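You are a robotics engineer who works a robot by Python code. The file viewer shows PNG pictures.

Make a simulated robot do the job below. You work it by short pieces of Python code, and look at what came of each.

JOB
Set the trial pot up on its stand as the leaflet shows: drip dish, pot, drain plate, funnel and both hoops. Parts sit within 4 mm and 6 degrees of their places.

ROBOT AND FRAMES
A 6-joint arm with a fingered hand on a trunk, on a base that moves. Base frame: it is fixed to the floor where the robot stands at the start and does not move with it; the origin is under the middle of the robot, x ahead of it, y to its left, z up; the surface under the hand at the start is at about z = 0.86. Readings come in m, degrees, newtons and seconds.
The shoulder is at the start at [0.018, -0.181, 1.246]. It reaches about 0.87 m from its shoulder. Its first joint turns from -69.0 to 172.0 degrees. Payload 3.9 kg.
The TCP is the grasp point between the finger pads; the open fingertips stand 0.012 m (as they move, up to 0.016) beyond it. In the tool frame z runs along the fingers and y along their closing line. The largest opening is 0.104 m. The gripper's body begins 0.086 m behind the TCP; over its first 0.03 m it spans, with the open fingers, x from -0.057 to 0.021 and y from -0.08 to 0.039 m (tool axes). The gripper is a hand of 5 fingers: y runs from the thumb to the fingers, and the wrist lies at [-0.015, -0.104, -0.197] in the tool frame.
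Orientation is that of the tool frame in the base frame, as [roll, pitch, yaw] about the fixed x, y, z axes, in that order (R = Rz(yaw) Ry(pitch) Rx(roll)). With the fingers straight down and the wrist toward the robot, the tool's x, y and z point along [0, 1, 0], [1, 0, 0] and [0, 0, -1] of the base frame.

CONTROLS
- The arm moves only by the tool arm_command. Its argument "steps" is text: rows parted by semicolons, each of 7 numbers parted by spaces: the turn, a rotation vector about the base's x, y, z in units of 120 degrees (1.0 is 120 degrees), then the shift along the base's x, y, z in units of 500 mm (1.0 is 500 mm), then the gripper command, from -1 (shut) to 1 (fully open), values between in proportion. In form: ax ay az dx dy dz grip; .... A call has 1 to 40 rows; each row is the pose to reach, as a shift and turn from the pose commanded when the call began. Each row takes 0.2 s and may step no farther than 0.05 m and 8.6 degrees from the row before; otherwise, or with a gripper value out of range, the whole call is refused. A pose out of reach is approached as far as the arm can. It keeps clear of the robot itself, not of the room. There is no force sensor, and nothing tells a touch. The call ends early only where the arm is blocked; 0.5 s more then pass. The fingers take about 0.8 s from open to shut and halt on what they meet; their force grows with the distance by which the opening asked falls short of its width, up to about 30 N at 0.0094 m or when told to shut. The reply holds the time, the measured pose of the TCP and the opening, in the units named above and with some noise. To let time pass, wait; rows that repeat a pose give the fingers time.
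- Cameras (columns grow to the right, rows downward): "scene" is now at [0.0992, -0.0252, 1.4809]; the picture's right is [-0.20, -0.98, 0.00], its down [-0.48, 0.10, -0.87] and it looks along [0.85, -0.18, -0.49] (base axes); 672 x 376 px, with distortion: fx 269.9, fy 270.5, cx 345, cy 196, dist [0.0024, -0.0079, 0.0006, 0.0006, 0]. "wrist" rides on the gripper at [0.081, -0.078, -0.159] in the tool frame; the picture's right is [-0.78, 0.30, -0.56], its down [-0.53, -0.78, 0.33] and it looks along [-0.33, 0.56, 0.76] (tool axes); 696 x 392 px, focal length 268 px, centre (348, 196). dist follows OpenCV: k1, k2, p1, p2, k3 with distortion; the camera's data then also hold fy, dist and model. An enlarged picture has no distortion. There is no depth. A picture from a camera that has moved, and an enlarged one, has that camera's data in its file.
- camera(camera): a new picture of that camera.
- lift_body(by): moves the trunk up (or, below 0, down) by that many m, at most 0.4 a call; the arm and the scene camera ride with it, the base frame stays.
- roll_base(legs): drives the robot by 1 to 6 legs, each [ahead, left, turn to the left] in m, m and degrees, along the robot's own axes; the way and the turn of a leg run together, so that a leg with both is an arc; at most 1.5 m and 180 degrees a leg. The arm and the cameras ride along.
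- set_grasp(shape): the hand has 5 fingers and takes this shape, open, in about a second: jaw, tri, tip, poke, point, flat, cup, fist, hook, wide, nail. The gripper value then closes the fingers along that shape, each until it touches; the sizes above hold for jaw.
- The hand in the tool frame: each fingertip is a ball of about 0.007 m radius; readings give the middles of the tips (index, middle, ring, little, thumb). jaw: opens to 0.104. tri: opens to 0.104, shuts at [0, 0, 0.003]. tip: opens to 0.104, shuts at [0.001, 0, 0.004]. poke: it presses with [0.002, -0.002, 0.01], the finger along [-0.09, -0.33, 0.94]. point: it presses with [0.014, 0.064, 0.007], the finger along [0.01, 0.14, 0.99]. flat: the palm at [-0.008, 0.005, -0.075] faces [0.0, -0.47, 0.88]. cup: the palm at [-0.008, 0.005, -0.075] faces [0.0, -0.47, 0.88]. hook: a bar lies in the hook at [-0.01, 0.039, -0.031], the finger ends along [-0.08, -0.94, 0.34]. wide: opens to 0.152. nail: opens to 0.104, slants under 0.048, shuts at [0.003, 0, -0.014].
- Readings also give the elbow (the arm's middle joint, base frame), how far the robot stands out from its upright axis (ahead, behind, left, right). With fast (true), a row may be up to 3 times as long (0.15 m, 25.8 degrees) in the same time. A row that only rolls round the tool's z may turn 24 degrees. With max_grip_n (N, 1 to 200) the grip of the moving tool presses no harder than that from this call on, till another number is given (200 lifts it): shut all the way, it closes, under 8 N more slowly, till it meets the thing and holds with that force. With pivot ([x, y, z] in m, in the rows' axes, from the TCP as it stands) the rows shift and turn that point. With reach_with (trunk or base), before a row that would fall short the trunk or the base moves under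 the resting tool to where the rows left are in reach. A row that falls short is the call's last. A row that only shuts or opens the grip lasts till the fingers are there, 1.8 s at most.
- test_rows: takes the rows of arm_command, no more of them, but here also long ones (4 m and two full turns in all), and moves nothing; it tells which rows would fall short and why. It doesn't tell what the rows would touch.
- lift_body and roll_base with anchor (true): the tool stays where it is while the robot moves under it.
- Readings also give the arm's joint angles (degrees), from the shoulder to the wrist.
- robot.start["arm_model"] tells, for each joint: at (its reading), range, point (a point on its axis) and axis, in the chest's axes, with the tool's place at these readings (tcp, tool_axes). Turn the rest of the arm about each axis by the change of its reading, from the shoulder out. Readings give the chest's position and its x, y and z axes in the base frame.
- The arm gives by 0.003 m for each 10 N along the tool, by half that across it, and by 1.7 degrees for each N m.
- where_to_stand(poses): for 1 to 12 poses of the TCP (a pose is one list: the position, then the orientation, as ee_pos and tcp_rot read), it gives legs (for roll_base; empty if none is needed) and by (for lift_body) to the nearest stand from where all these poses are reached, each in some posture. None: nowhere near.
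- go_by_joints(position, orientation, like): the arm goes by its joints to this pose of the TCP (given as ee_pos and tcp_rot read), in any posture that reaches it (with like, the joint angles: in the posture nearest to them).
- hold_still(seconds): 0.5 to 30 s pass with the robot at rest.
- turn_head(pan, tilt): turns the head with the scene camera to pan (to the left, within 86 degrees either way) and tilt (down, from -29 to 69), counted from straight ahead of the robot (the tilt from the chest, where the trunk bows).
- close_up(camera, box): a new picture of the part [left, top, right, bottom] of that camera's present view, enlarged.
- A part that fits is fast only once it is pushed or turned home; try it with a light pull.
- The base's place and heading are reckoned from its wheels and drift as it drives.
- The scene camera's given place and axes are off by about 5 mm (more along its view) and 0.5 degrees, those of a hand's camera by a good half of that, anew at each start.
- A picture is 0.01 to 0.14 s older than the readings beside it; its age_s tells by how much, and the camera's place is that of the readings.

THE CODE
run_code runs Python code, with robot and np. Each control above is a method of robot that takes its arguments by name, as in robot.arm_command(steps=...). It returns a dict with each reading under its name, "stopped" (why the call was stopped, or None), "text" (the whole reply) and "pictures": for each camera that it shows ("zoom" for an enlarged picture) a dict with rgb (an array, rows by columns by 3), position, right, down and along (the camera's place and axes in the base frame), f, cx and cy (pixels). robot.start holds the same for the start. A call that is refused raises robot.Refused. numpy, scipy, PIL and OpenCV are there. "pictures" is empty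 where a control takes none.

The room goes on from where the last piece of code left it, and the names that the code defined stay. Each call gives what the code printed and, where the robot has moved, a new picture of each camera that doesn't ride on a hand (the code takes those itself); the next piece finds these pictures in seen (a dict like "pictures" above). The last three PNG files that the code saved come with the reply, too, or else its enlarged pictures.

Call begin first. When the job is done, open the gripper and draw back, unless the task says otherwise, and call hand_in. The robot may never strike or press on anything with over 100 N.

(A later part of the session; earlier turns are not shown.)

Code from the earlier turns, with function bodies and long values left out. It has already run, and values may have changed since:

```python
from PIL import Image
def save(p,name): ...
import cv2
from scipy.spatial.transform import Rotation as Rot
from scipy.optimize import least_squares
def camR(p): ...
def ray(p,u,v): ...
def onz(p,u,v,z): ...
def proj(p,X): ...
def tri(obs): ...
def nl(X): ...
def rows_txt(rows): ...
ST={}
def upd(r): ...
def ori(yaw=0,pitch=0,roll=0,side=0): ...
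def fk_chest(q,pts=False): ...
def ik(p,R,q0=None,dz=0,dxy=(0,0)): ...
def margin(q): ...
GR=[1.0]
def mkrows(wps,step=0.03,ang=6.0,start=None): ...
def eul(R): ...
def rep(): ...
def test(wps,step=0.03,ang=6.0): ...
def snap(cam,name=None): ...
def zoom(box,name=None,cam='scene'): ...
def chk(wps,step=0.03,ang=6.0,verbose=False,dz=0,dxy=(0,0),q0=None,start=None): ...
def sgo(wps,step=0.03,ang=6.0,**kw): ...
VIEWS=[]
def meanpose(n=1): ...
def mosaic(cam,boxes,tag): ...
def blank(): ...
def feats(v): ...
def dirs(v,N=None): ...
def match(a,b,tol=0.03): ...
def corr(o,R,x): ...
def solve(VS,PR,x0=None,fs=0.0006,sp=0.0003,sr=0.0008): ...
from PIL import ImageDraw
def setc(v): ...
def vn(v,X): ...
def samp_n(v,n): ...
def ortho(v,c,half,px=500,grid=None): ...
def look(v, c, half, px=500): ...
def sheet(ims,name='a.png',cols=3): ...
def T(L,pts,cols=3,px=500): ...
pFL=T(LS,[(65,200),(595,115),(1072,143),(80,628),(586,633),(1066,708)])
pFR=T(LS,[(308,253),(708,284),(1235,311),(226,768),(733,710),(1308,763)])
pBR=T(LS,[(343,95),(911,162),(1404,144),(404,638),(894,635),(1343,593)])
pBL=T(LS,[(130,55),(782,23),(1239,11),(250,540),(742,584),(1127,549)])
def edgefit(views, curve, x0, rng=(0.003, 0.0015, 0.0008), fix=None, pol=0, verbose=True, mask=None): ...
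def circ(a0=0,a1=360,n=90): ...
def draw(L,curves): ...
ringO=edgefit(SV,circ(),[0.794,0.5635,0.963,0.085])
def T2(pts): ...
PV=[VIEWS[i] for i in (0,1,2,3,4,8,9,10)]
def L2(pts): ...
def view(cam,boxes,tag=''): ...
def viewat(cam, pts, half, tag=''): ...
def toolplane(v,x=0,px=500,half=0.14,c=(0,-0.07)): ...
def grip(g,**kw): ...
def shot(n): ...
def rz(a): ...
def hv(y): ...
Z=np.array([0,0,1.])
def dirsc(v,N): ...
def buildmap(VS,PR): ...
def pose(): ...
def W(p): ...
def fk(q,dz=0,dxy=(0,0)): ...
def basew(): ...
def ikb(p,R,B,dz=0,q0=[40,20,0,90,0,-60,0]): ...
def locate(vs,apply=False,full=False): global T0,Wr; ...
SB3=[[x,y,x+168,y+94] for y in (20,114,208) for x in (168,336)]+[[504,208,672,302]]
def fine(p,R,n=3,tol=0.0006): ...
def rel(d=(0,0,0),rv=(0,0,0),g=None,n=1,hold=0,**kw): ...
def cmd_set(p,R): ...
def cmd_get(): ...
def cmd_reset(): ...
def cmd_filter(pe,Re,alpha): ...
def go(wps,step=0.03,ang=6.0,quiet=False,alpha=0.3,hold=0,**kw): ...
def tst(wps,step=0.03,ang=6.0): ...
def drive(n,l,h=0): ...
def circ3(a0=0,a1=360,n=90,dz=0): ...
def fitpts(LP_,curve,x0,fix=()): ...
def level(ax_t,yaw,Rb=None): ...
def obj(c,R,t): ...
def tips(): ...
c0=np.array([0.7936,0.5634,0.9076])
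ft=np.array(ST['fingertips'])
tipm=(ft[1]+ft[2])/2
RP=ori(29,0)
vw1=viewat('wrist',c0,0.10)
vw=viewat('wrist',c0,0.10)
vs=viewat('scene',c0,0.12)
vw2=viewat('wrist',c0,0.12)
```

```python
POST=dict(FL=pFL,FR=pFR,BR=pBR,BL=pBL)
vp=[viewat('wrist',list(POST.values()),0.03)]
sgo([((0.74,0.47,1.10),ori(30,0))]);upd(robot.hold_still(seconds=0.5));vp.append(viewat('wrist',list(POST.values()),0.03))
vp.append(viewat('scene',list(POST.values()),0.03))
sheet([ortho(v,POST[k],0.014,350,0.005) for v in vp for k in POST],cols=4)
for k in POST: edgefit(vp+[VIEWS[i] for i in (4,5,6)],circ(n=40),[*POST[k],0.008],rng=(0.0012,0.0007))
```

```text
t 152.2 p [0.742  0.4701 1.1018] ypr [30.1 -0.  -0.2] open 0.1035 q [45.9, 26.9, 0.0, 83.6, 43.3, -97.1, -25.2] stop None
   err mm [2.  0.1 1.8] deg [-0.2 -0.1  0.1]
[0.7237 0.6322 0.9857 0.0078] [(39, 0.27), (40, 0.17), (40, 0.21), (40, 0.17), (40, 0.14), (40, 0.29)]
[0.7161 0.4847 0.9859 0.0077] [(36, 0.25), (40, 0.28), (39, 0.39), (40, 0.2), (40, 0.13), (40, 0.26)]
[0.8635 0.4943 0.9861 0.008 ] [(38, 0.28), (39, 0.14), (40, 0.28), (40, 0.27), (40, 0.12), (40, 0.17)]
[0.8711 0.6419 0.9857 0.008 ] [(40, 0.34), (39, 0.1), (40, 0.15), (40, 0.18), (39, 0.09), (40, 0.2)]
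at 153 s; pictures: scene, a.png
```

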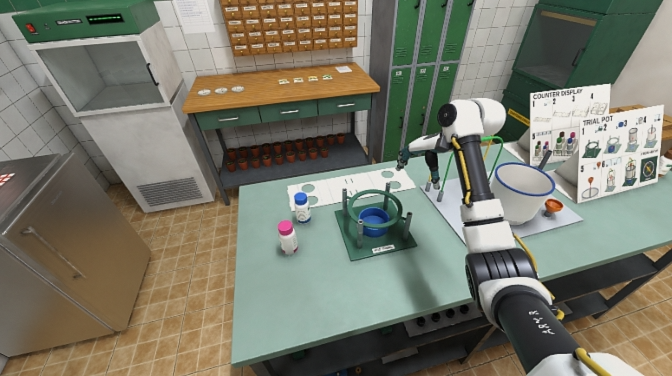

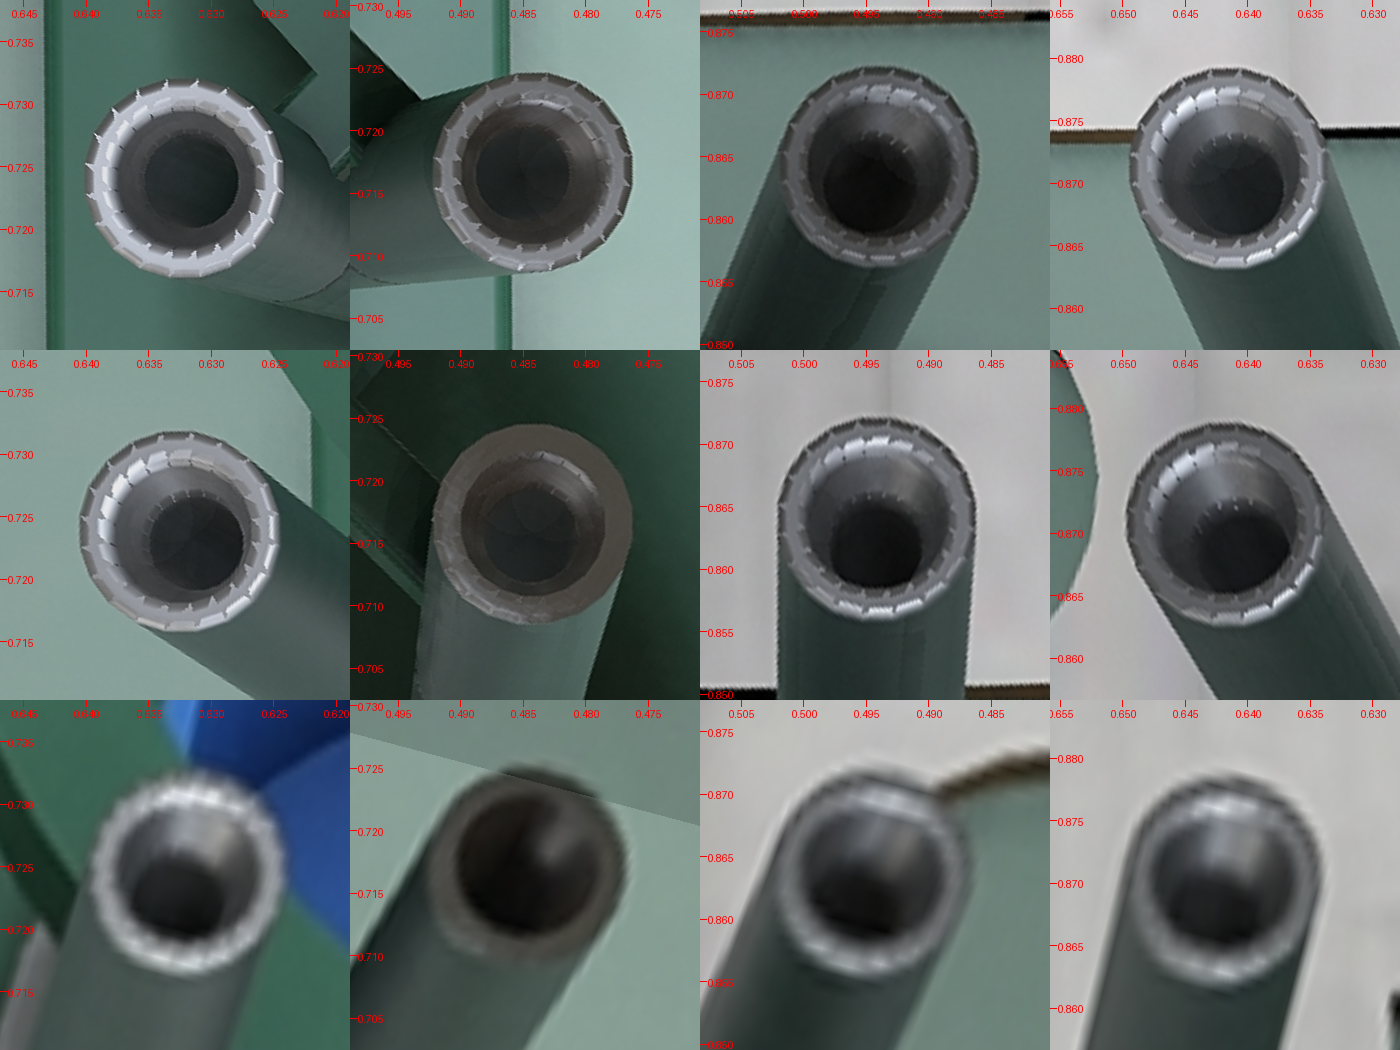

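```python
POST=dict(FL=np.array([0.7237,0.6322,0.9858]),FR=np.array([0.7161,0.4847,0.9858]),BR=np.array([0.8635,0.4943,0.9858]),BL=np.array([0.8711,0.6419,0.9858]))
cS=np.array([0.7936,0.5633,0])
potR=edgefit(PV,circ(),[0.742,0.087,1.0215,0.0842],rng=(0.0015,0.0008))
def vplane(v,c,half,px=700,grid=0.01):
    d=np.array(c)-v['oc'];d[2]=0;d/=np.linalg.norm(d);x=np.cross(d,Z);s=(np.arange(px)+0.5)/px*2*half-half
    X=np.array(c)+s[None,:,None]*x-s[:,None,None]*Z
    im=Image.fromarray(samp_n(v,vn(v,X)));dr=ImageDraw.Draw(im)
    for k in range(int(np.ceil((c[2]-half)/grid)),int((c[2]+half)/grid)+1):
        y=(c[2]-k*grid+half)/2/half*px;dr.line([(0,y),(6,y)],fill='red');dr.text((8,y-5),'%.3f'%(k*grid),fill='red')
    for k in range(-int(half/grid),int(half/grid)+1):
        u=(k*grid+half)/2/half*px;dr.line([(u,0),(u,6)],fill='red');dr.text((u-6,8),'%d'%round(k*grid*1e3),fill='red')
    return np.array(im)
cp=[potR[0],potR[1],0.94]
LL=[look(VIEWS[i],cp,0.12,700) for i in (0,8)]
sheet([vplane(VIEWS[i],cp,0.11) for i in (0,8)]+draw(LL,[circ(n=60)([cp[0],cp[1],z,r])[0] for z,r in ((potR[2],potR[3]),(0.895,0.08),(0.8653,0.065))]),cols=2)
```

```text
[0.7423 0.0867 1.0185 0.0853] [(90, 0.14), (90, 0.24), (90, 0.07), (84, 0.33), (36, 0.24), (25, 0.46), (85, 0.31), (47, 0.14)]
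at 153 s; pictures: a.png
```

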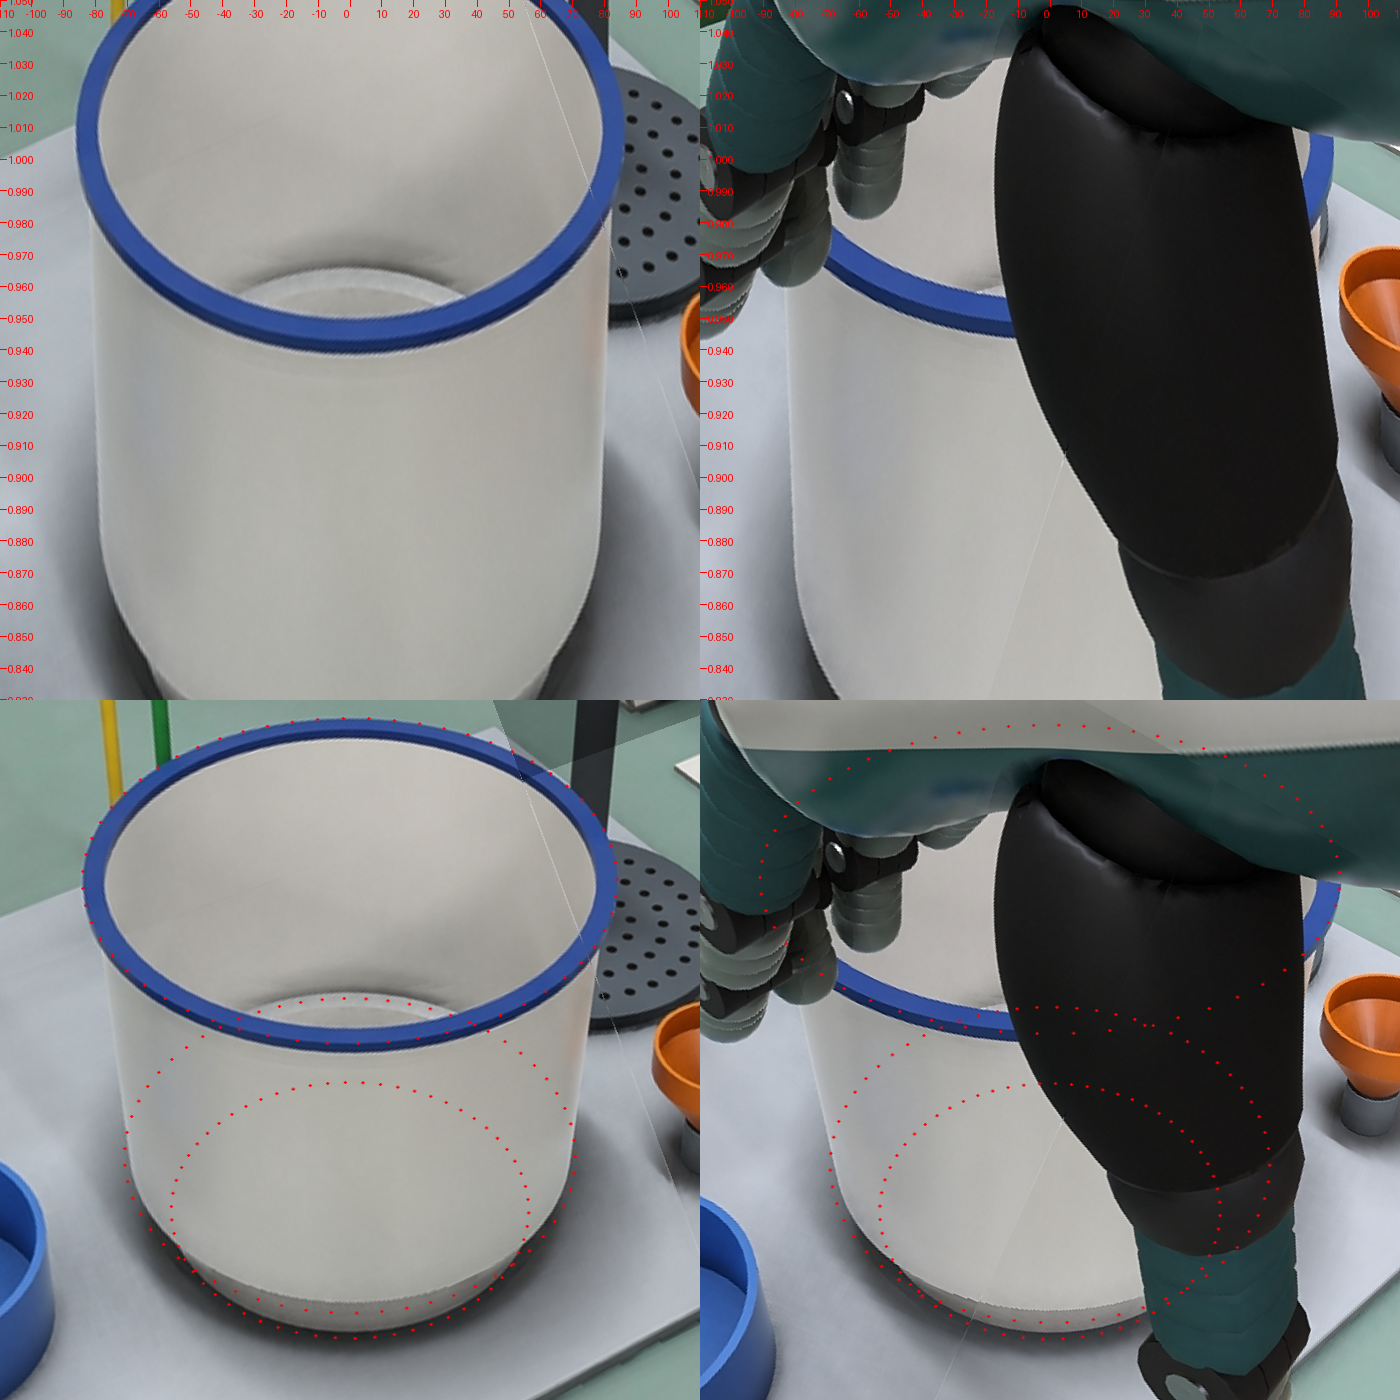

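```python
sgo([((0.66,0.53,1.13),ori(5,12))])
drive(0.152,0.46);
upd(robot.turn_head(pan=0,tilt=42))
v=view('scene',SB3);locate([v],apply=True);print(basew())
vs=viewat('scene',[0.7936,0.5634,0.93],0.12);edgefit([vs],circ(),ringO,fix=[2,3]);rep();blank()
```

```text
t 154.8 p [0.662  0.5313 1.1294] ypr [ 4.9 12.1 -0.2] open 0.1035 q [24.2, 24.3, 0.0, 123.8, 25.0, -95.4, 10.7] stop None
   err mm [ 2.   1.3 -0.6] deg [-0.2 -0.1 -0.1]
base [0.152  0.4615 1.5632] None
locate: n 230 inl 165 near inl 49 med near mrad 0.33 shift mm [-1.06 -2.16] deg -0.054 
[0.1532 0.463  1.617 ]
[0.7936 0.5632 0.9608 0.086 ] [(81, 0.07)]
t 160.5 p [0.6693 0.1779 1.1288] ypr [ 5.7 12.3  0. ] open 0.1035 q [24.2, 24.3, 0.0, 123.8, 25.0, -95.4, 10.7] stop None
at 161 s; pictures: scene, a.png
```

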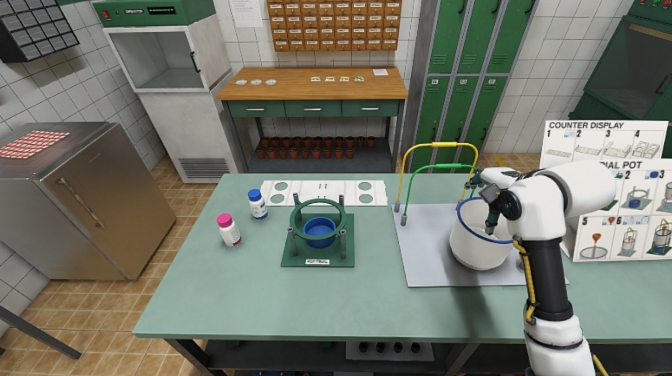

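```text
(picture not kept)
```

```python
cP=np.array([0.7423,0.0867,0]);yawT=-8;RT=ori(yawT,12)
gP=cP-0.0765*hv(yawT)+0.016*hv(yawT+90)
sgo([(gP+1.08*Z,RT,0.2),(gP+1.045*Z,RT,0.2)]);print(tips(),np.linalg.norm((tips()-cP)[:,:2],axis=1))
sgo([(gP+0.982*Z,RT)],step=0.01)
c0=cP+1.0205*Z
vw=viewat('wrist',gP+1.0*Z,0.10);vs=viewat('scene',c0,0.12)
lw,ls=look(vw,gP+1.0*Z,0.11,600),look(vs,c0,0.14,600)
sheet(draw([lw,ls],[tips(),circ()([*c0,0.085])[0]]),cols=2)
```

```text
t 162.0 p [0.6677 0.1135 1.0451] ypr [-7.9 11.9 -0.2] open 0.0551 q [11.8, 29.5, 0.0, 117.0, 16.4, -79.2, 20.8] stop None
   err mm [-1.1  0.3  0.1] deg [-0.2  0.1  0. ]
[[0.7044 0.1144 1.0493]
 [0.7041 0.0988 1.0495]
 [0.7013 0.0814 1.0526]
 [0.6986 0.0654 1.0664]
 [0.6385 0.1172 1.0354]] [0.047  0.04   0.0413 0.0486 0.1082]
t 164.6 p [0.6668 0.1109 0.9815] ypr [-7.9 11.9 -0.2] open 0.0625 q [6.7, 25.8, 0.0, 110.9, 12.7, -68.8, 18.6] stop None
   err mm [-2.  -2.2 -0.5] deg [-0.2  0.1  0. ]
at 165 s; pictures: scene, a.png
```

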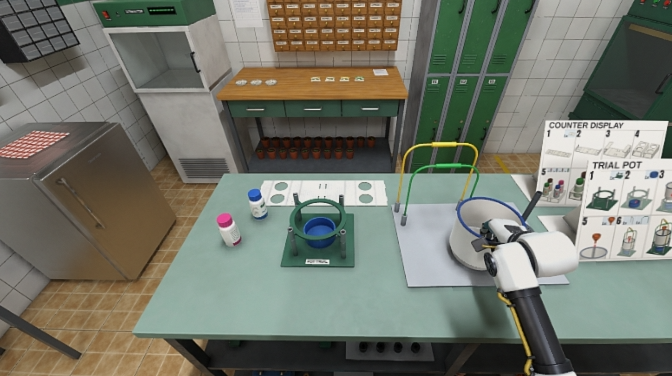

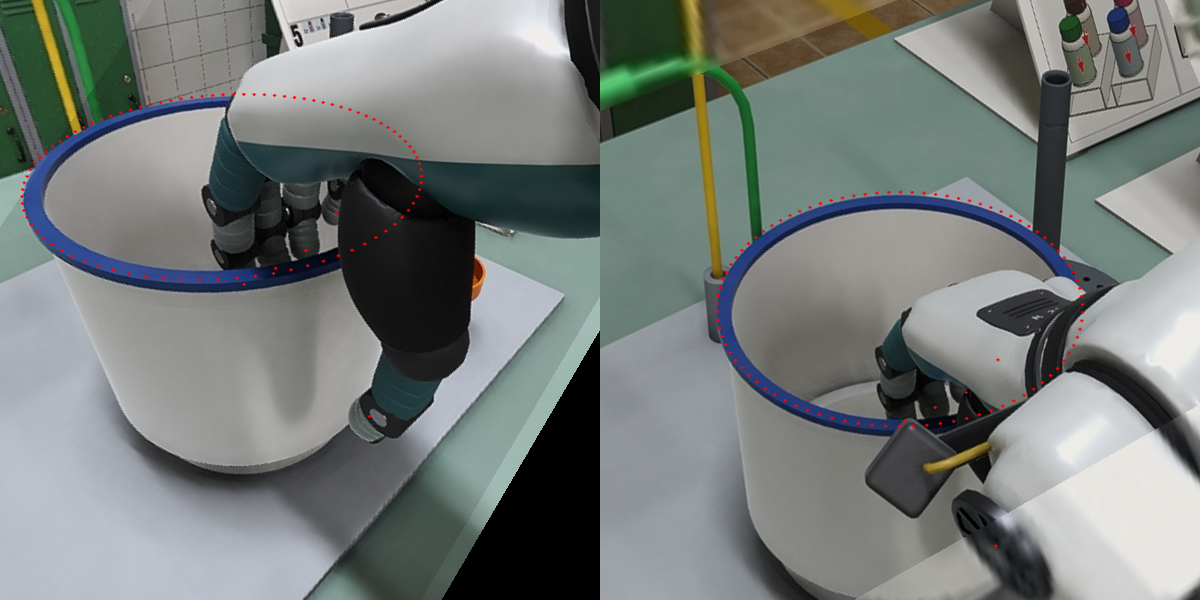

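```python
grip(-0.5,max_grip_n=200);grip(-1);print(ST['opening'],ST['fingertips']);rep()
pc,Rc=cmd_get()
sgo([(pc+0.025*Z,Rc)],step=0.004,alpha=0);upd(robot.hold_still(seconds=1));print(ST['fingertips'])
c0=cP+1.044*Z
vw=viewat('wrist',gP+1.0*Z+[0.04,0,0],0.13);vs=viewat('scene',c0-0.06*Z,0.15)
lw,ls=look(vw,gP+1.0*Z+[0.04,0,0],0.14,700),look(vs,c0-0.06*Z,0.15,700)
sheet(draw([lw,ls],[circ()([*c0,0.085])[0]]),cols=2)
```

```text
0.0 [[0.0062, 0.0066, 0.0039], [-0.0111, 0.0046, 0.0029], [-0.028, 0.0046, -0.0005], [-0.0415, 0.0127, -0.0128], [0.0018, -0.0068, 0.002]]
t 167.7 p [0.6669 0.1113 0.981 ] ypr [-7.7 11.8 -0.3] open 0.0 q [6.7, 25.8, 0.0, 110.9, 12.9, -68.7, 18.4] stop None
t 169.4 p [0.669  0.113  1.0049] ypr [-7.9 11.3 -0. ] open 0.0 q [8.8, 27.0, 0.0, 113.3, 14.2, -73.5, 19.3] stop None
   err mm [ 0.8  0.5 -2. ] deg [0.2 0.7 0.1]
[[0.0048, 0.0074, 0.0039], [-0.0105, 0.0049, 0.0026], [-0.0274, 0.004, 0.0001], [-0.0425, 0.0108, -0.0121], [0.0022, -0.0063, 0.0008]]
at 170 s; pictures: scene, a.png
```

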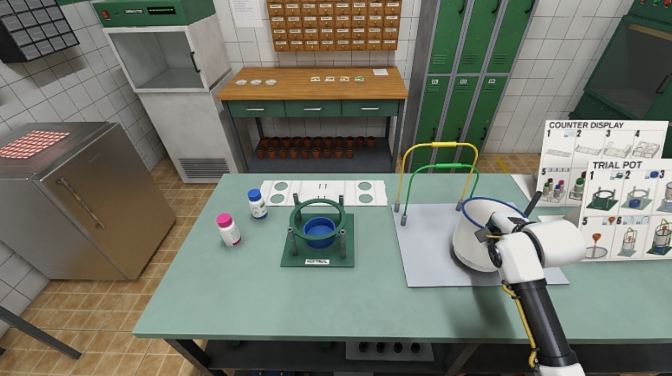

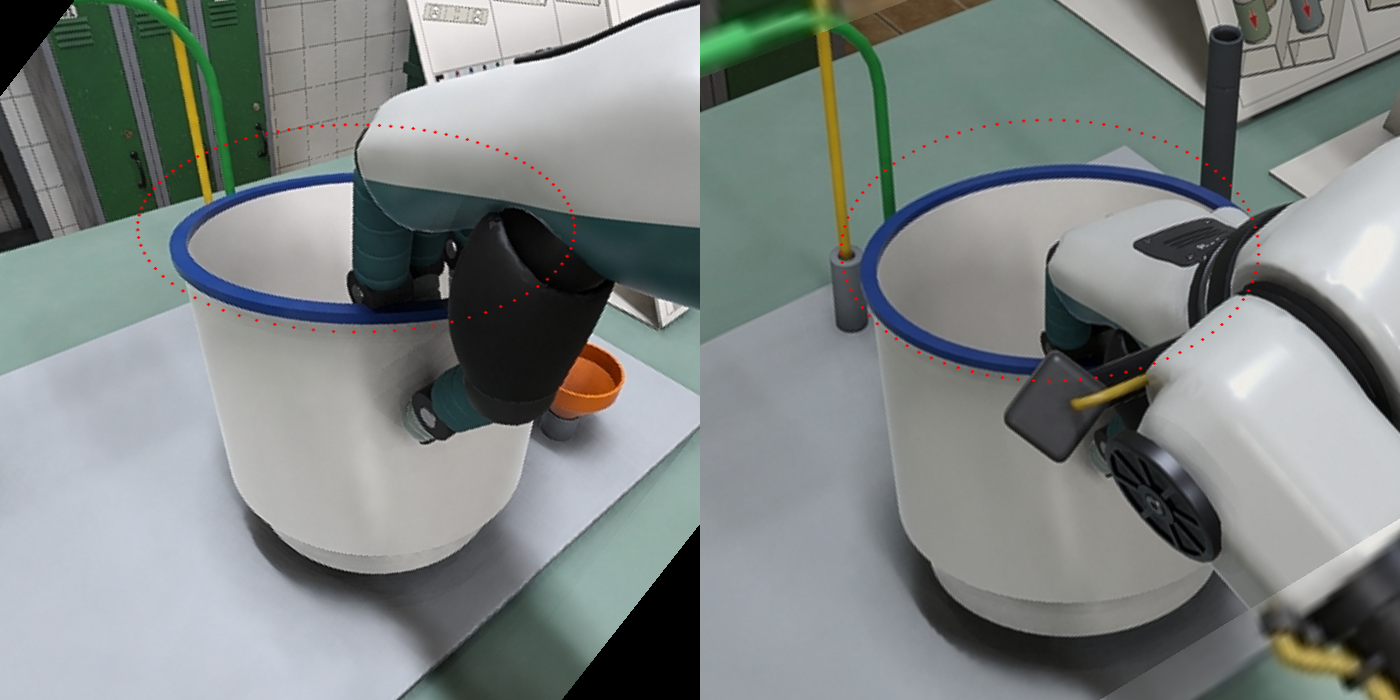

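```python
x=fitpts([(lw,[(170,242),(195,208),(250,187),(330,173),(185,278),(250,308),(330,322),(420,323)]),(ls,[(161,272),(185,220),(250,182),(350,164),(440,172),(510,197),(185,328),(250,360),(320,372)])],circ3(n=720),[*(c0-0.015*Z),0.0855,0,0.15],fix=[3])
print(np.degrees(x[4:]))
Rm=Rot.from_rotvec([x[4],x[5],0]).as_matrix()
def potcurves(x): return [circ3(n=60)(x)[0],circ3(n=60,dz=-0.1235)(np.r_[x[:3],0.0775,x[4:]])[0],circ3(n=60,dz=-0.151)(np.r_[x[:3],0.064,x[4:]])[0]]
print([c[:,2].min() for c in potcurves(x)])
sheet(draw([lw,ls],potcurves(x)),cols=2)
```

```text
fitpts [0.7451 0.0769 1.0268 0.0855 0.0811 0.1257] rms px 2.06
[4.6473 7.202 ]
[np.float64(1.0140407811255434), np.float64(0.8931109561314682), np.float64(0.8679276542082565)]
at 170 s; pictures: a.png
```

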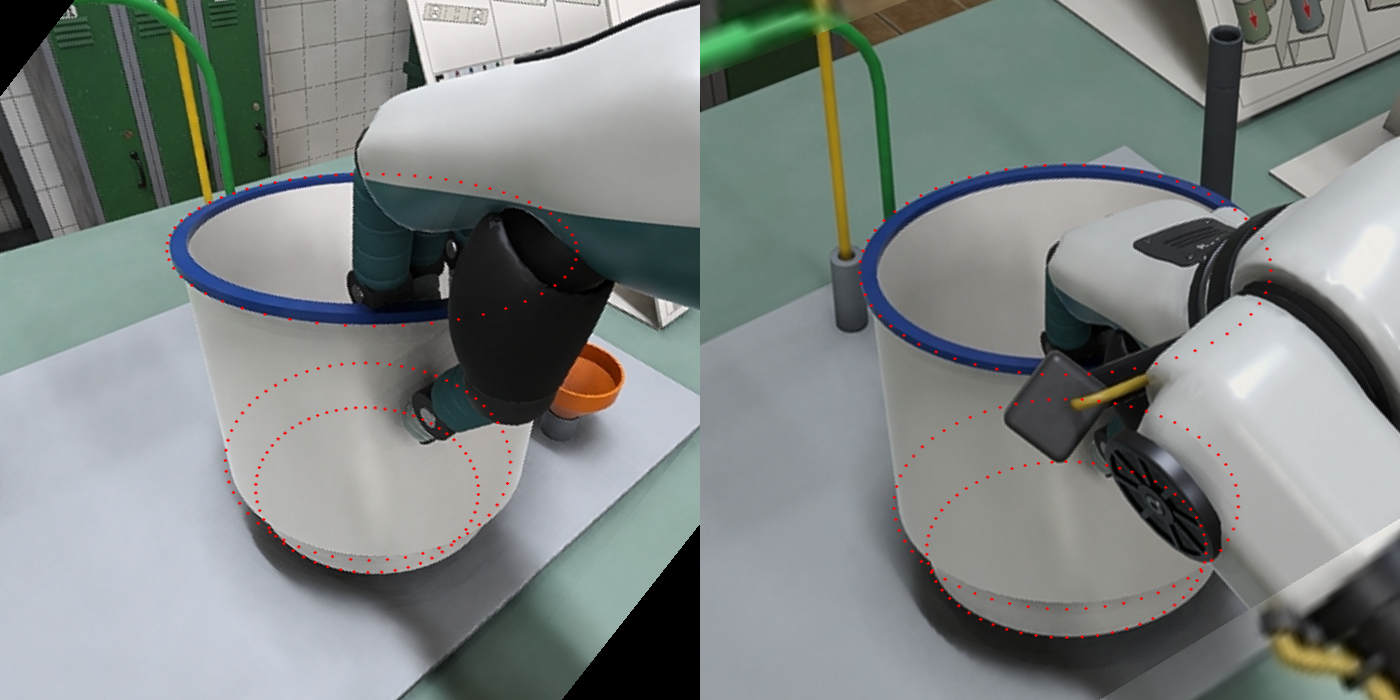

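```python
from scipy.spatial import cKDTree
def potmodel(x,o,dims):
    ro,ri,th,rs,zs,rf,zf=dims
    Rm=Rot.from_rotvec([x[3],x[4],0]).as_matrix();c=Rm.T@(o-x[:3]);a0=np.arctan2(c[1],c[0]);out=[]
    for r,dz,near,w in((ro,0,False,100),(ro,-th,True,85),(ri,0,True,85),(ri,-th,False,85),(rs,-zs,True,65),(rf,-zf,True,55)):
        a=a0+(0 if near else np.pi)+np.radians(np.linspace(-w,w,240))
        out.append((x[:3]+np.c_[r*np.cos(a),r*np.sin(a),dz+0*a]@Rm.T,np.c_[-np.sin(a),np.cos(a),0*a]@Rm.T))
    return out
PD=np.array([0.0852,0.0778,0.004,0.077,0.1215,0.064,0.153])
def fitpot(vs_,x0,freedims=False,show=True):
    x=np.array(x0,float);dims=PD.copy();Ls=[look(v,x[:3]-0.06*Z,0.15,800) for v in vs_];B=[];G=[]
    for l in Ls:
        im=cv2.GaussianBlur(l['rgb'],(0,0),0.8).astype(float);m=((im[...,2]-np.maximum(im[...,0],im[...,1]))>22).astype(np.uint8)
        cs,_=cv2.findContours(m,cv2.RETR_LIST,cv2.CHAIN_APPROX_NONE);B.append(np.vstack([c[:,0] for c in cs if len(c)>60])[::3]+0.5)
        e=cv2.Canny(cv2.GaussianBlur(l['rgb'],(0,0),1.0),15,35);G.append(np.argwhere(e)[:,::-1]+0.5)
    trees=[cKDTree(g) for g in G]
    for s,low in((12,0),(6,0),(3,0),(1.5,0),(5,1),(2.5,1),(1.2,1),(1,1)):
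        cor=[]
        for l,b,g,tr in zip(Ls,B,G,trees):
            M=potmodel(x,l['position'],dims);P=np.vstack([m[0] for m in M]);Tn=np.vstack([m[1] for m in M]);uv=proj(l,P);t=proj(l,P+1e-4*Tn)-uv;t/=np.linalg.norm(t,axis=1,keepdims=True);nr=np.c_[-t[:,1],t[:,0]]
            d,k=cKDTree(uv[:960]).query(b);ok=d<4*s;idx=k[ok];tg=b[ok]
            if low:
                ii=np.arange(960,1440,2);d,k=tr.query(uv[ii]);ok=d<2.5*s;idx=np.r_[idx,ii[ok]];tg=np.vstack([tg,g[k[ok]]])
            cor.append((l,idx,tg,nr[idx]))
        def f(y):
            dd=y[5:] if len(y)>5 else dims
            return np.concatenate([((proj(l,np.vstack([m[0] for m in potmodel(y[:5],l['position'],dd)])[i])-tg)*nr).sum(1) for l,i,tg,nr in cor]+([(dd-PD)*1000] if len(y)>5 else []))
        so=least_squares(f,np.r_[x,dims] if(freedims and low) else x,loss='cauchy',f_scale=s,x_scale=0.001);x=so.x[:5]
        if len(so.x)>5: dims=so.x[5:]
    ax=Rot.from_rotvec([x[3],x[4],0]).as_matrix()[:,2]
    print('pot rim',x[:3].round(4),'tilt',np.degrees(x[3:]).round(2),'shoulder c',(x[:3]-ax*dims[4]).round(4),'med px %.2f'%np.median(np.abs(so.fun)),dims if freedims else '')
    if show: sheet([draw([l],[m[0][::8] for m in potmodel(x,l['position'],dims)])[0] for l in Ls],cols=2)
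    return x,ax,dims
xp,axp,_=fitpot([vw,vs],np.r_[x[:3],x[4:]],show=False)
p,R=pose();pot_t=R.T@(xp[:3]-p);pot_ax=R.T@axp;print(pot_t,pot_ax)
pc,Rc=cmd_get();Rn=level(pot_ax,0,Rc);print(eul(Rn))
sgo([(pc+0.012*Z,Rn)],step=0.003,ang=1.5,alpha=0);upd(robot.hold_still(seconds=1));print(ST['fingertips'])
def seepot(**kw):
    global pot_t,pot_ax,xp,vw,vs
    p,R=pose();c=p+R@pot_t;a=R@pot_ax
    vw=viewat('wrist',c-0.06*Z,0.14);vs=viewat('scene',c-0.06*Z,0.15)
    xp,axp,d=fitpot([vw,vs],np.r_[c,-a[1],a[0]],**kw);pot_t=R.T@(xp[:3]-p);pot_ax=R.T@axp;print('in hand',pot_t,pot_ax);return d
seepot()
```

```text
pot rim [0.7445 0.0765 1.0299] tilt [4.11 8.75] shoulder c [0.726  0.0852 0.9102] med px 1.17 
[-0.0258  0.083  -0.0092] [-0.0481  0.3471 -0.9366]
[-7.1794 20.3117 -2.9409]
t 172.0 p [0.6693 0.1117 1.0191] ypr [-7.3 20.2 -2.8] open 0.0 q [4.0, 26.5, 0.0, 116.5, 7.4, -64.2, 20.8] stop None
   err mm [ 1.1 -0.8  0.3] deg [ 0.2  0.1 -0.1]
[[0.0048, 0.0074, 0.0039], [-0.0108, 0.0041, 0.0024], [-0.0274, 0.004, 0.0001], [-0.0425, 0.0108, -0.0121], [0.0022, -0.0069, 0.0015]]
pot rim [0.7411 0.0796 1.0564] tilt [-0.18  1.42] shoulder c [0.7381 0.0792 0.9349] med px 1.49 
in hand [-0.0232  0.0833 -0.0084] [-0.0387  0.3659 -0.9298]
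at 173 s; pictures: scene, a.png
```

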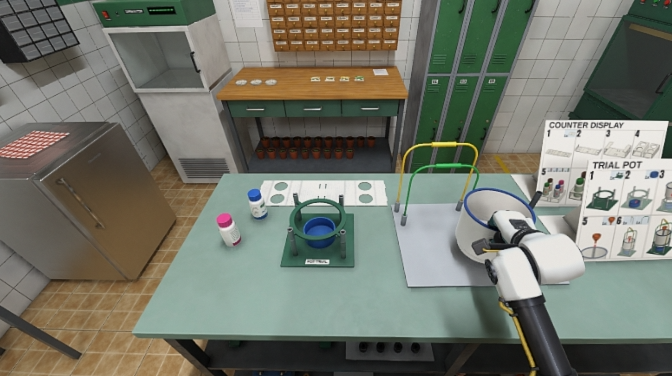

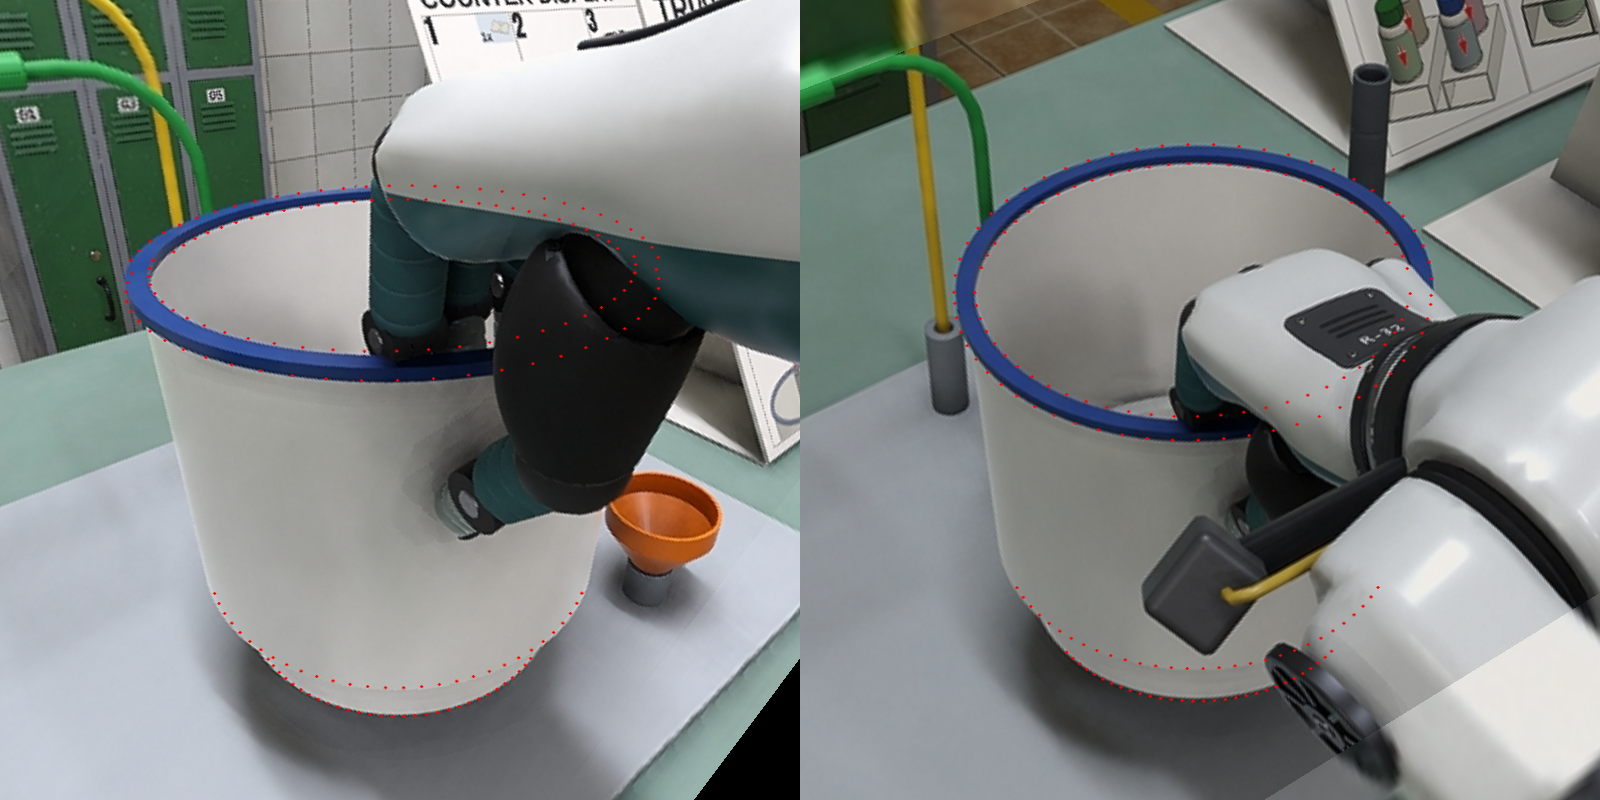

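```python
Rn=level(pot_ax,-5);print(eul(Rn))
sgo([obj((0.735,0.085,1.10),Rn,pot_t),obj((0.72,0.16,1.185),Rn,pot_t)],step=0.008,ang=2)
print(ST['fingertips'])
drive(0.152,0.79)
upd(robot.turn_head(pan=-15,tilt=42))
v=view('scene',SB3);locate([v],apply=True);print(basew())
vs=viewat('scene',[0.7936,0.5634,0.93],0.12);edgefit([vs],circ(),ringO,fix=[2,3]);rep()
seepot(freedims=True)
```

```text
[-4.5487 21.4646 -2.3808]
t 178.3 p [0.6498 0.1881 1.145 ] ypr [-4.8 21.2 -2.5] open 0.0 q [20.3, 10.9, 0.0, 131.9, 1.2, -94.3, 8.4] stop None
   err mm [ 1.9 -0.4 -0.8] deg [-0.1  0.3 -0.3]
[[0.0048, 0.0074, 0.0039], [-0.0109, 0.0044, 0.0029], [-0.0274, 0.004, 0.0001], [-0.0424, 0.0124, -0.0118], [0.0011, -0.0071, 0.0026]]
base [0.1518 0.7887 0.517 ] None
locate: n 165 inl 97 near inl 8 med near mrad 0.51 shift mm [ 0.93 -1.8 ] deg -0.044 
[0.1506 0.7901 0.5612]
[0.7935 0.5634 0.9608 0.086 ] [(64, 0.13)]
t 183.7 p [0.6405 0.5044 1.1448] ypr [-5.9 21.2 -2.6] open 0.0 q [20.3, 10.9, 0.0, 131.9, 1.2, -94.3, 8.5] stop None
pot rim [0.7169 0.4716 1.1795] tilt [-0.24  0.31] shoulder c [0.7162 0.4711 1.0582] med px 0.52 [0.0857 0.0794 0.0035 0.0789 0.1213 0.0651 0.1517]
in hand [-0.0249  0.0865 -0.0026] [-0.037   0.3659 -0.9299]
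at 184 s; pictures: scene, a.png
```

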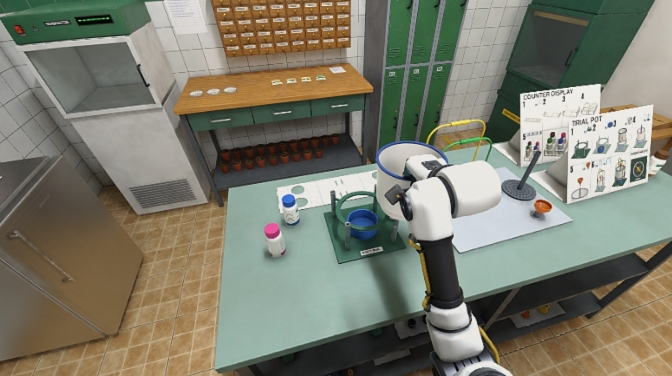

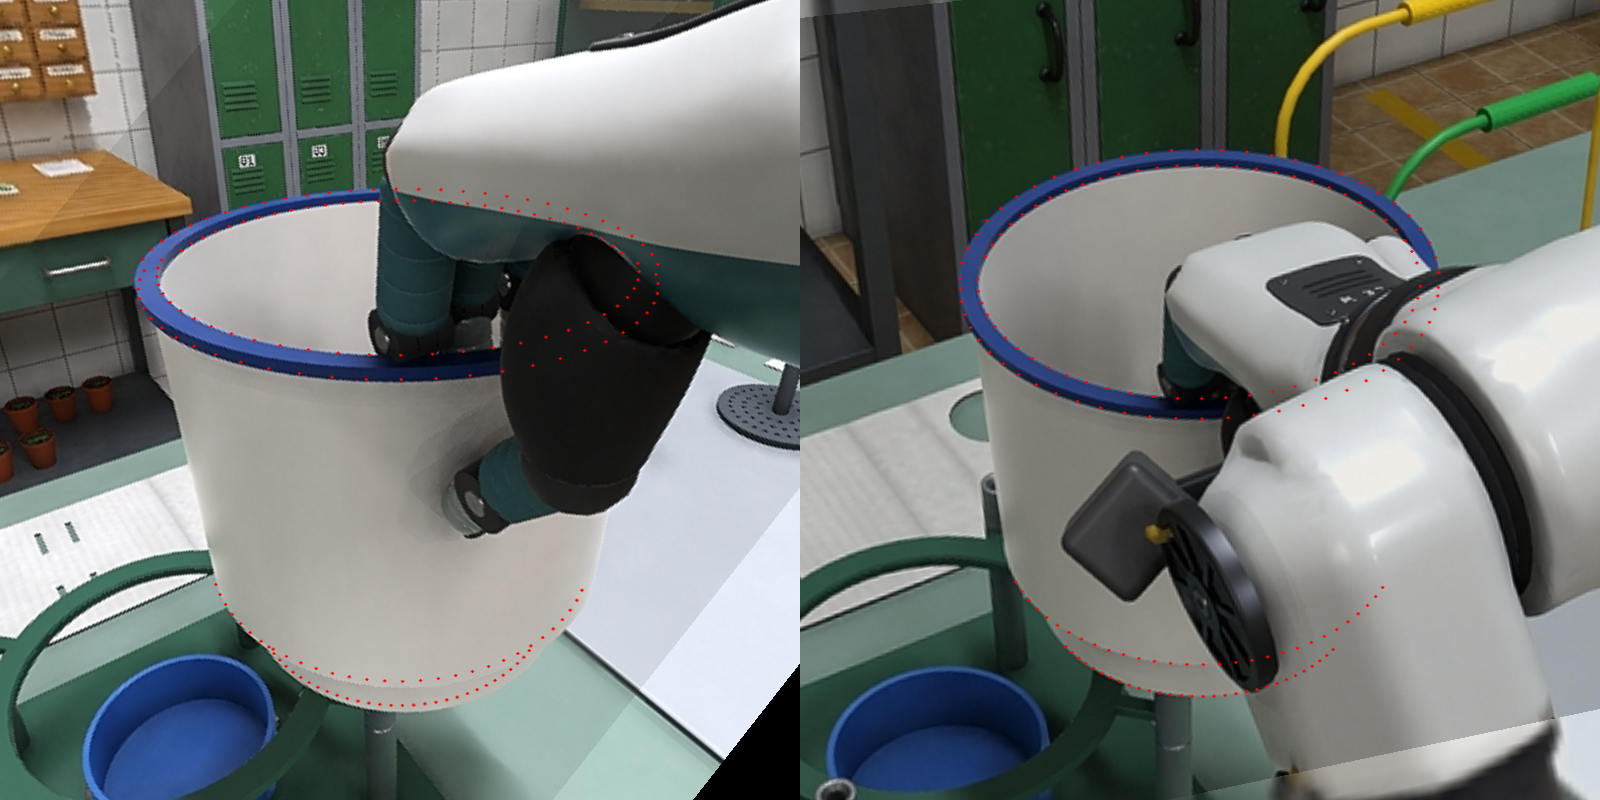

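```python
_,_,dd=fitpot([VIEWS[i] for i in (0,1,2,9)],[0.7423,0.0867,1.019,0,0],freedims=True,show=False)
PD=dd.copy()
_,_,dd=fitpot([VIEWS[i] for i in (0,1,2,9)],[0.7423,0.0867,1.019,0,0],freedims=True)
PD=dd.copy()
pot_t=np.array([-0.024,0.085,-0.006])
Rn=level(pot_ax,25);print(eul(Rn))
sgo([obj(cS+1.175*Z,Rn,pot_t)],step=0.008,ang=2)
seepot(show=False)
```

```text
pot rim [0.7423 0.0867 1.0189] tilt [0.07 0.18] shoulder c [0.742  0.0869 0.8979] med px 0.69 [0.0854 0.0789 0.0034 0.0778 0.121  0.0642 0.151 ]
pot rim [0.7423 0.0867 1.0189] tilt [0.06 0.15] shoulder c [0.742  0.0868 0.8979] med px 0.69 [0.0854 0.0789 0.0035 0.0779 0.121  0.0652 0.1499]
[25.4322 21.4616 -2.2803]
t 187.4 p [0.7141 0.552  1.138 ] ypr [25.6 21.7 -2.3] open 0.0 q [28.1, 19.7, 0.0, 116.3, 36.7, -83.8, -8.1] stop None
   err mm [-0.1  0.2  0.6] deg [ 0.1 -0.2  0.2]
pot rim [0.7934 0.5646 1.174 ] tilt [-0.28  0.44] shoulder c [0.7925 0.564  1.053 ] med px 0.63 
in hand [-0.0231  0.0848 -0.0041] [-0.0353  0.3779 -0.9252]
at 187 s; pictures: scene, a.png
```

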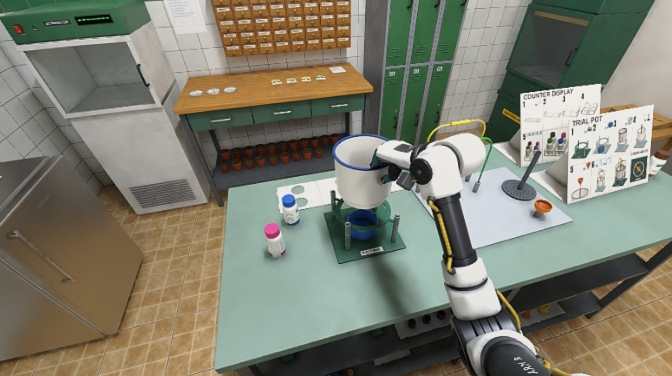

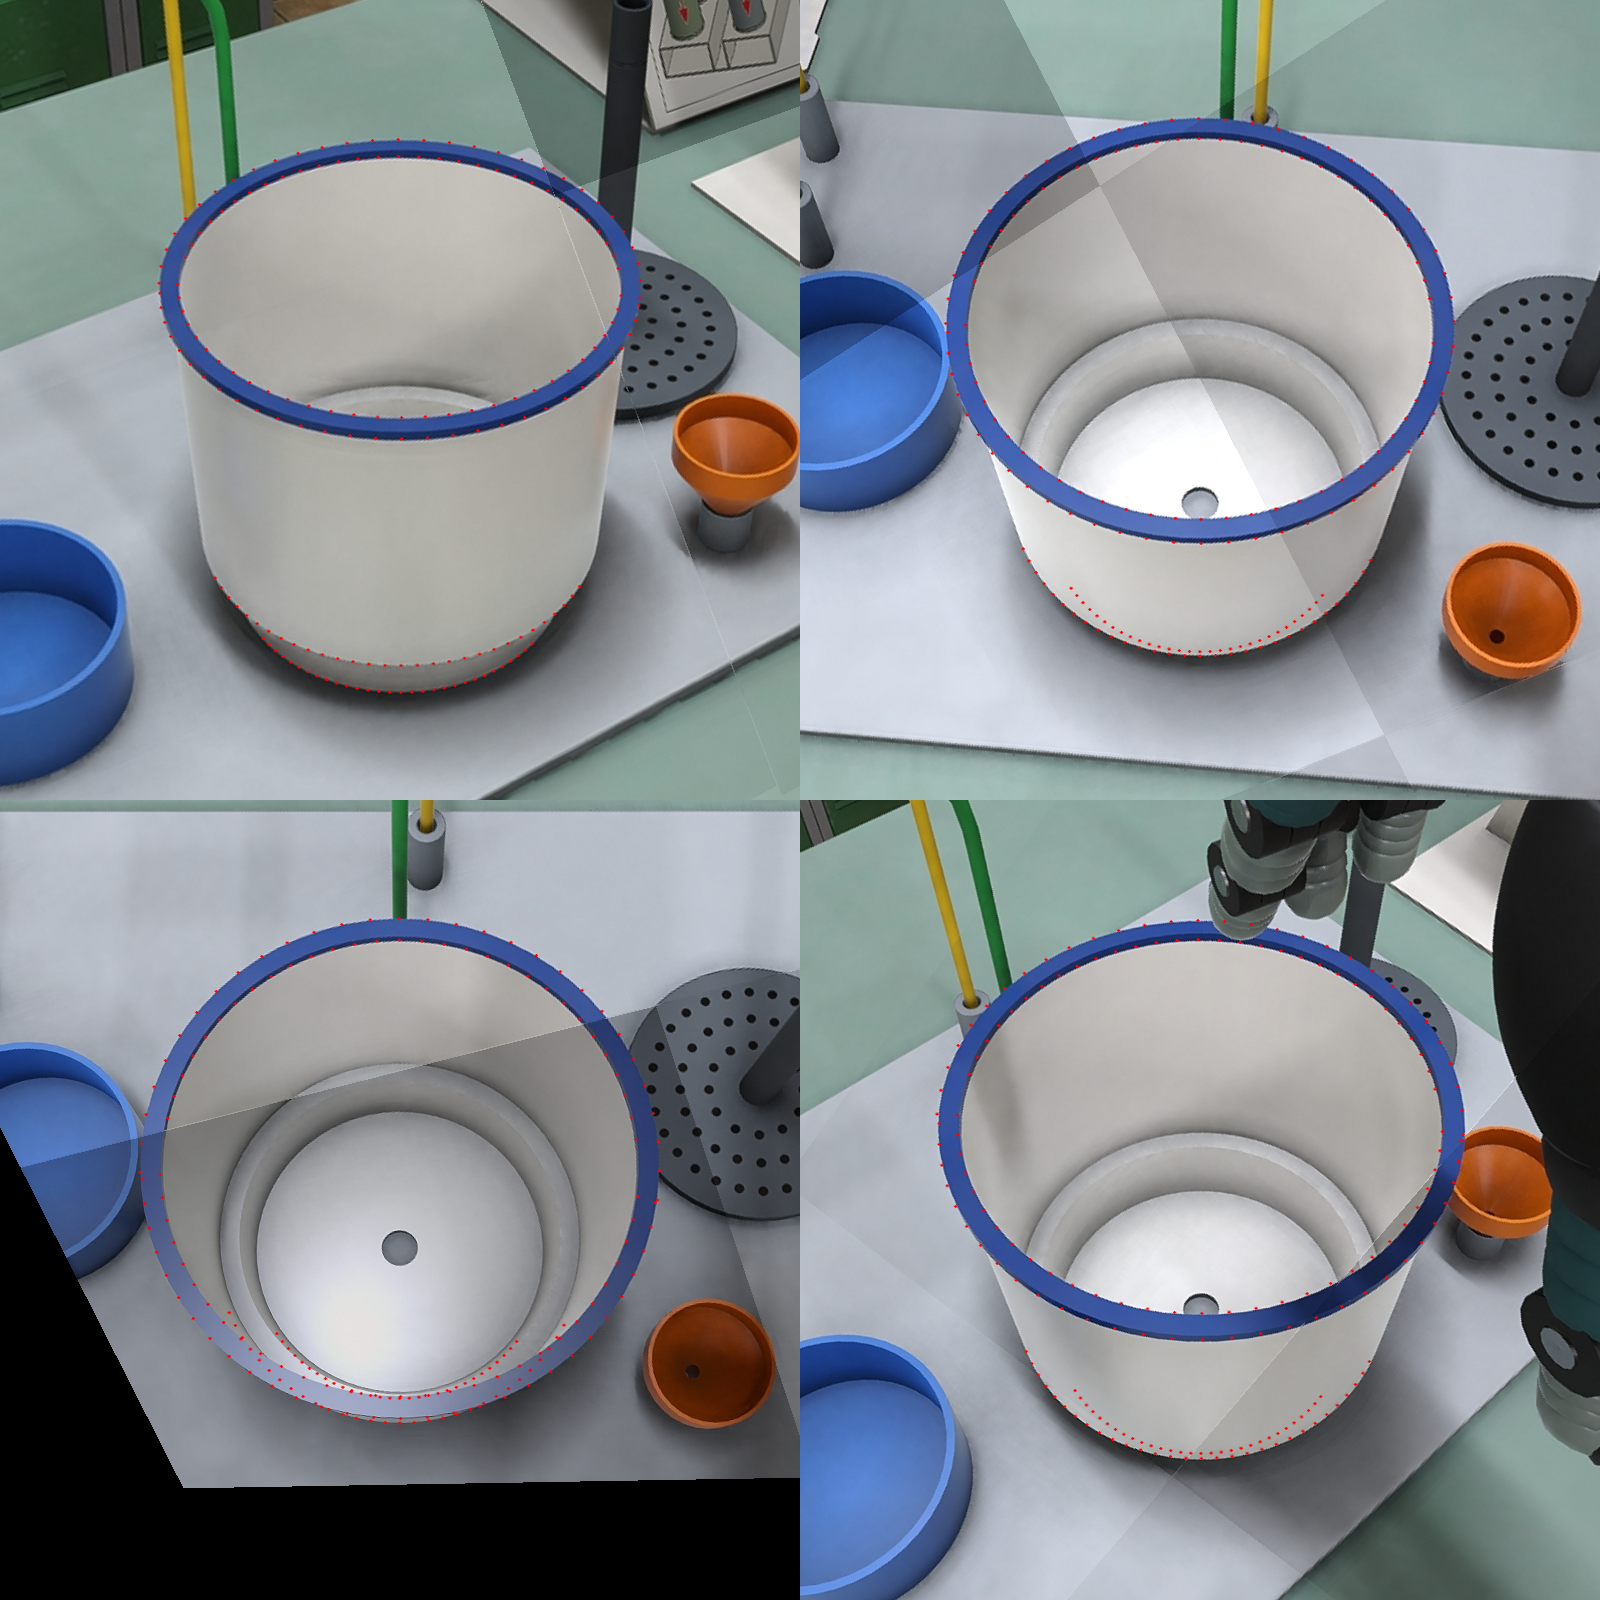

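```python
Rn=level(pot_ax,0,cmd_get()[1]);print(eul(Rn))
sgo([obj(cS+1.122*Z,Rn,pot_t)],step=0.006,ang=2)
seepot()
```

```text
[25.449  22.2026 -2.1869]
t 189.7 p [0.7152 0.5525 1.0855] ypr [25.5 22.  -2.2] open 0.0 q [22.1, 18.7, 0.0, 113.7, 35.6, -76.0, -11.9] stop None
   err mm [0.7 1.5 0.1] deg [-0.1  0.2  0. ]
pot rim [0.7941 0.5643 1.1223] tilt [-0.    0.25] shoulder c [0.7936 0.5643 1.0013] med px 0.53 
in hand [-0.0235  0.0845 -0.0047] [-0.0367  0.3781 -0.925 ]
at 190 s; pictures: scene, a.png
```

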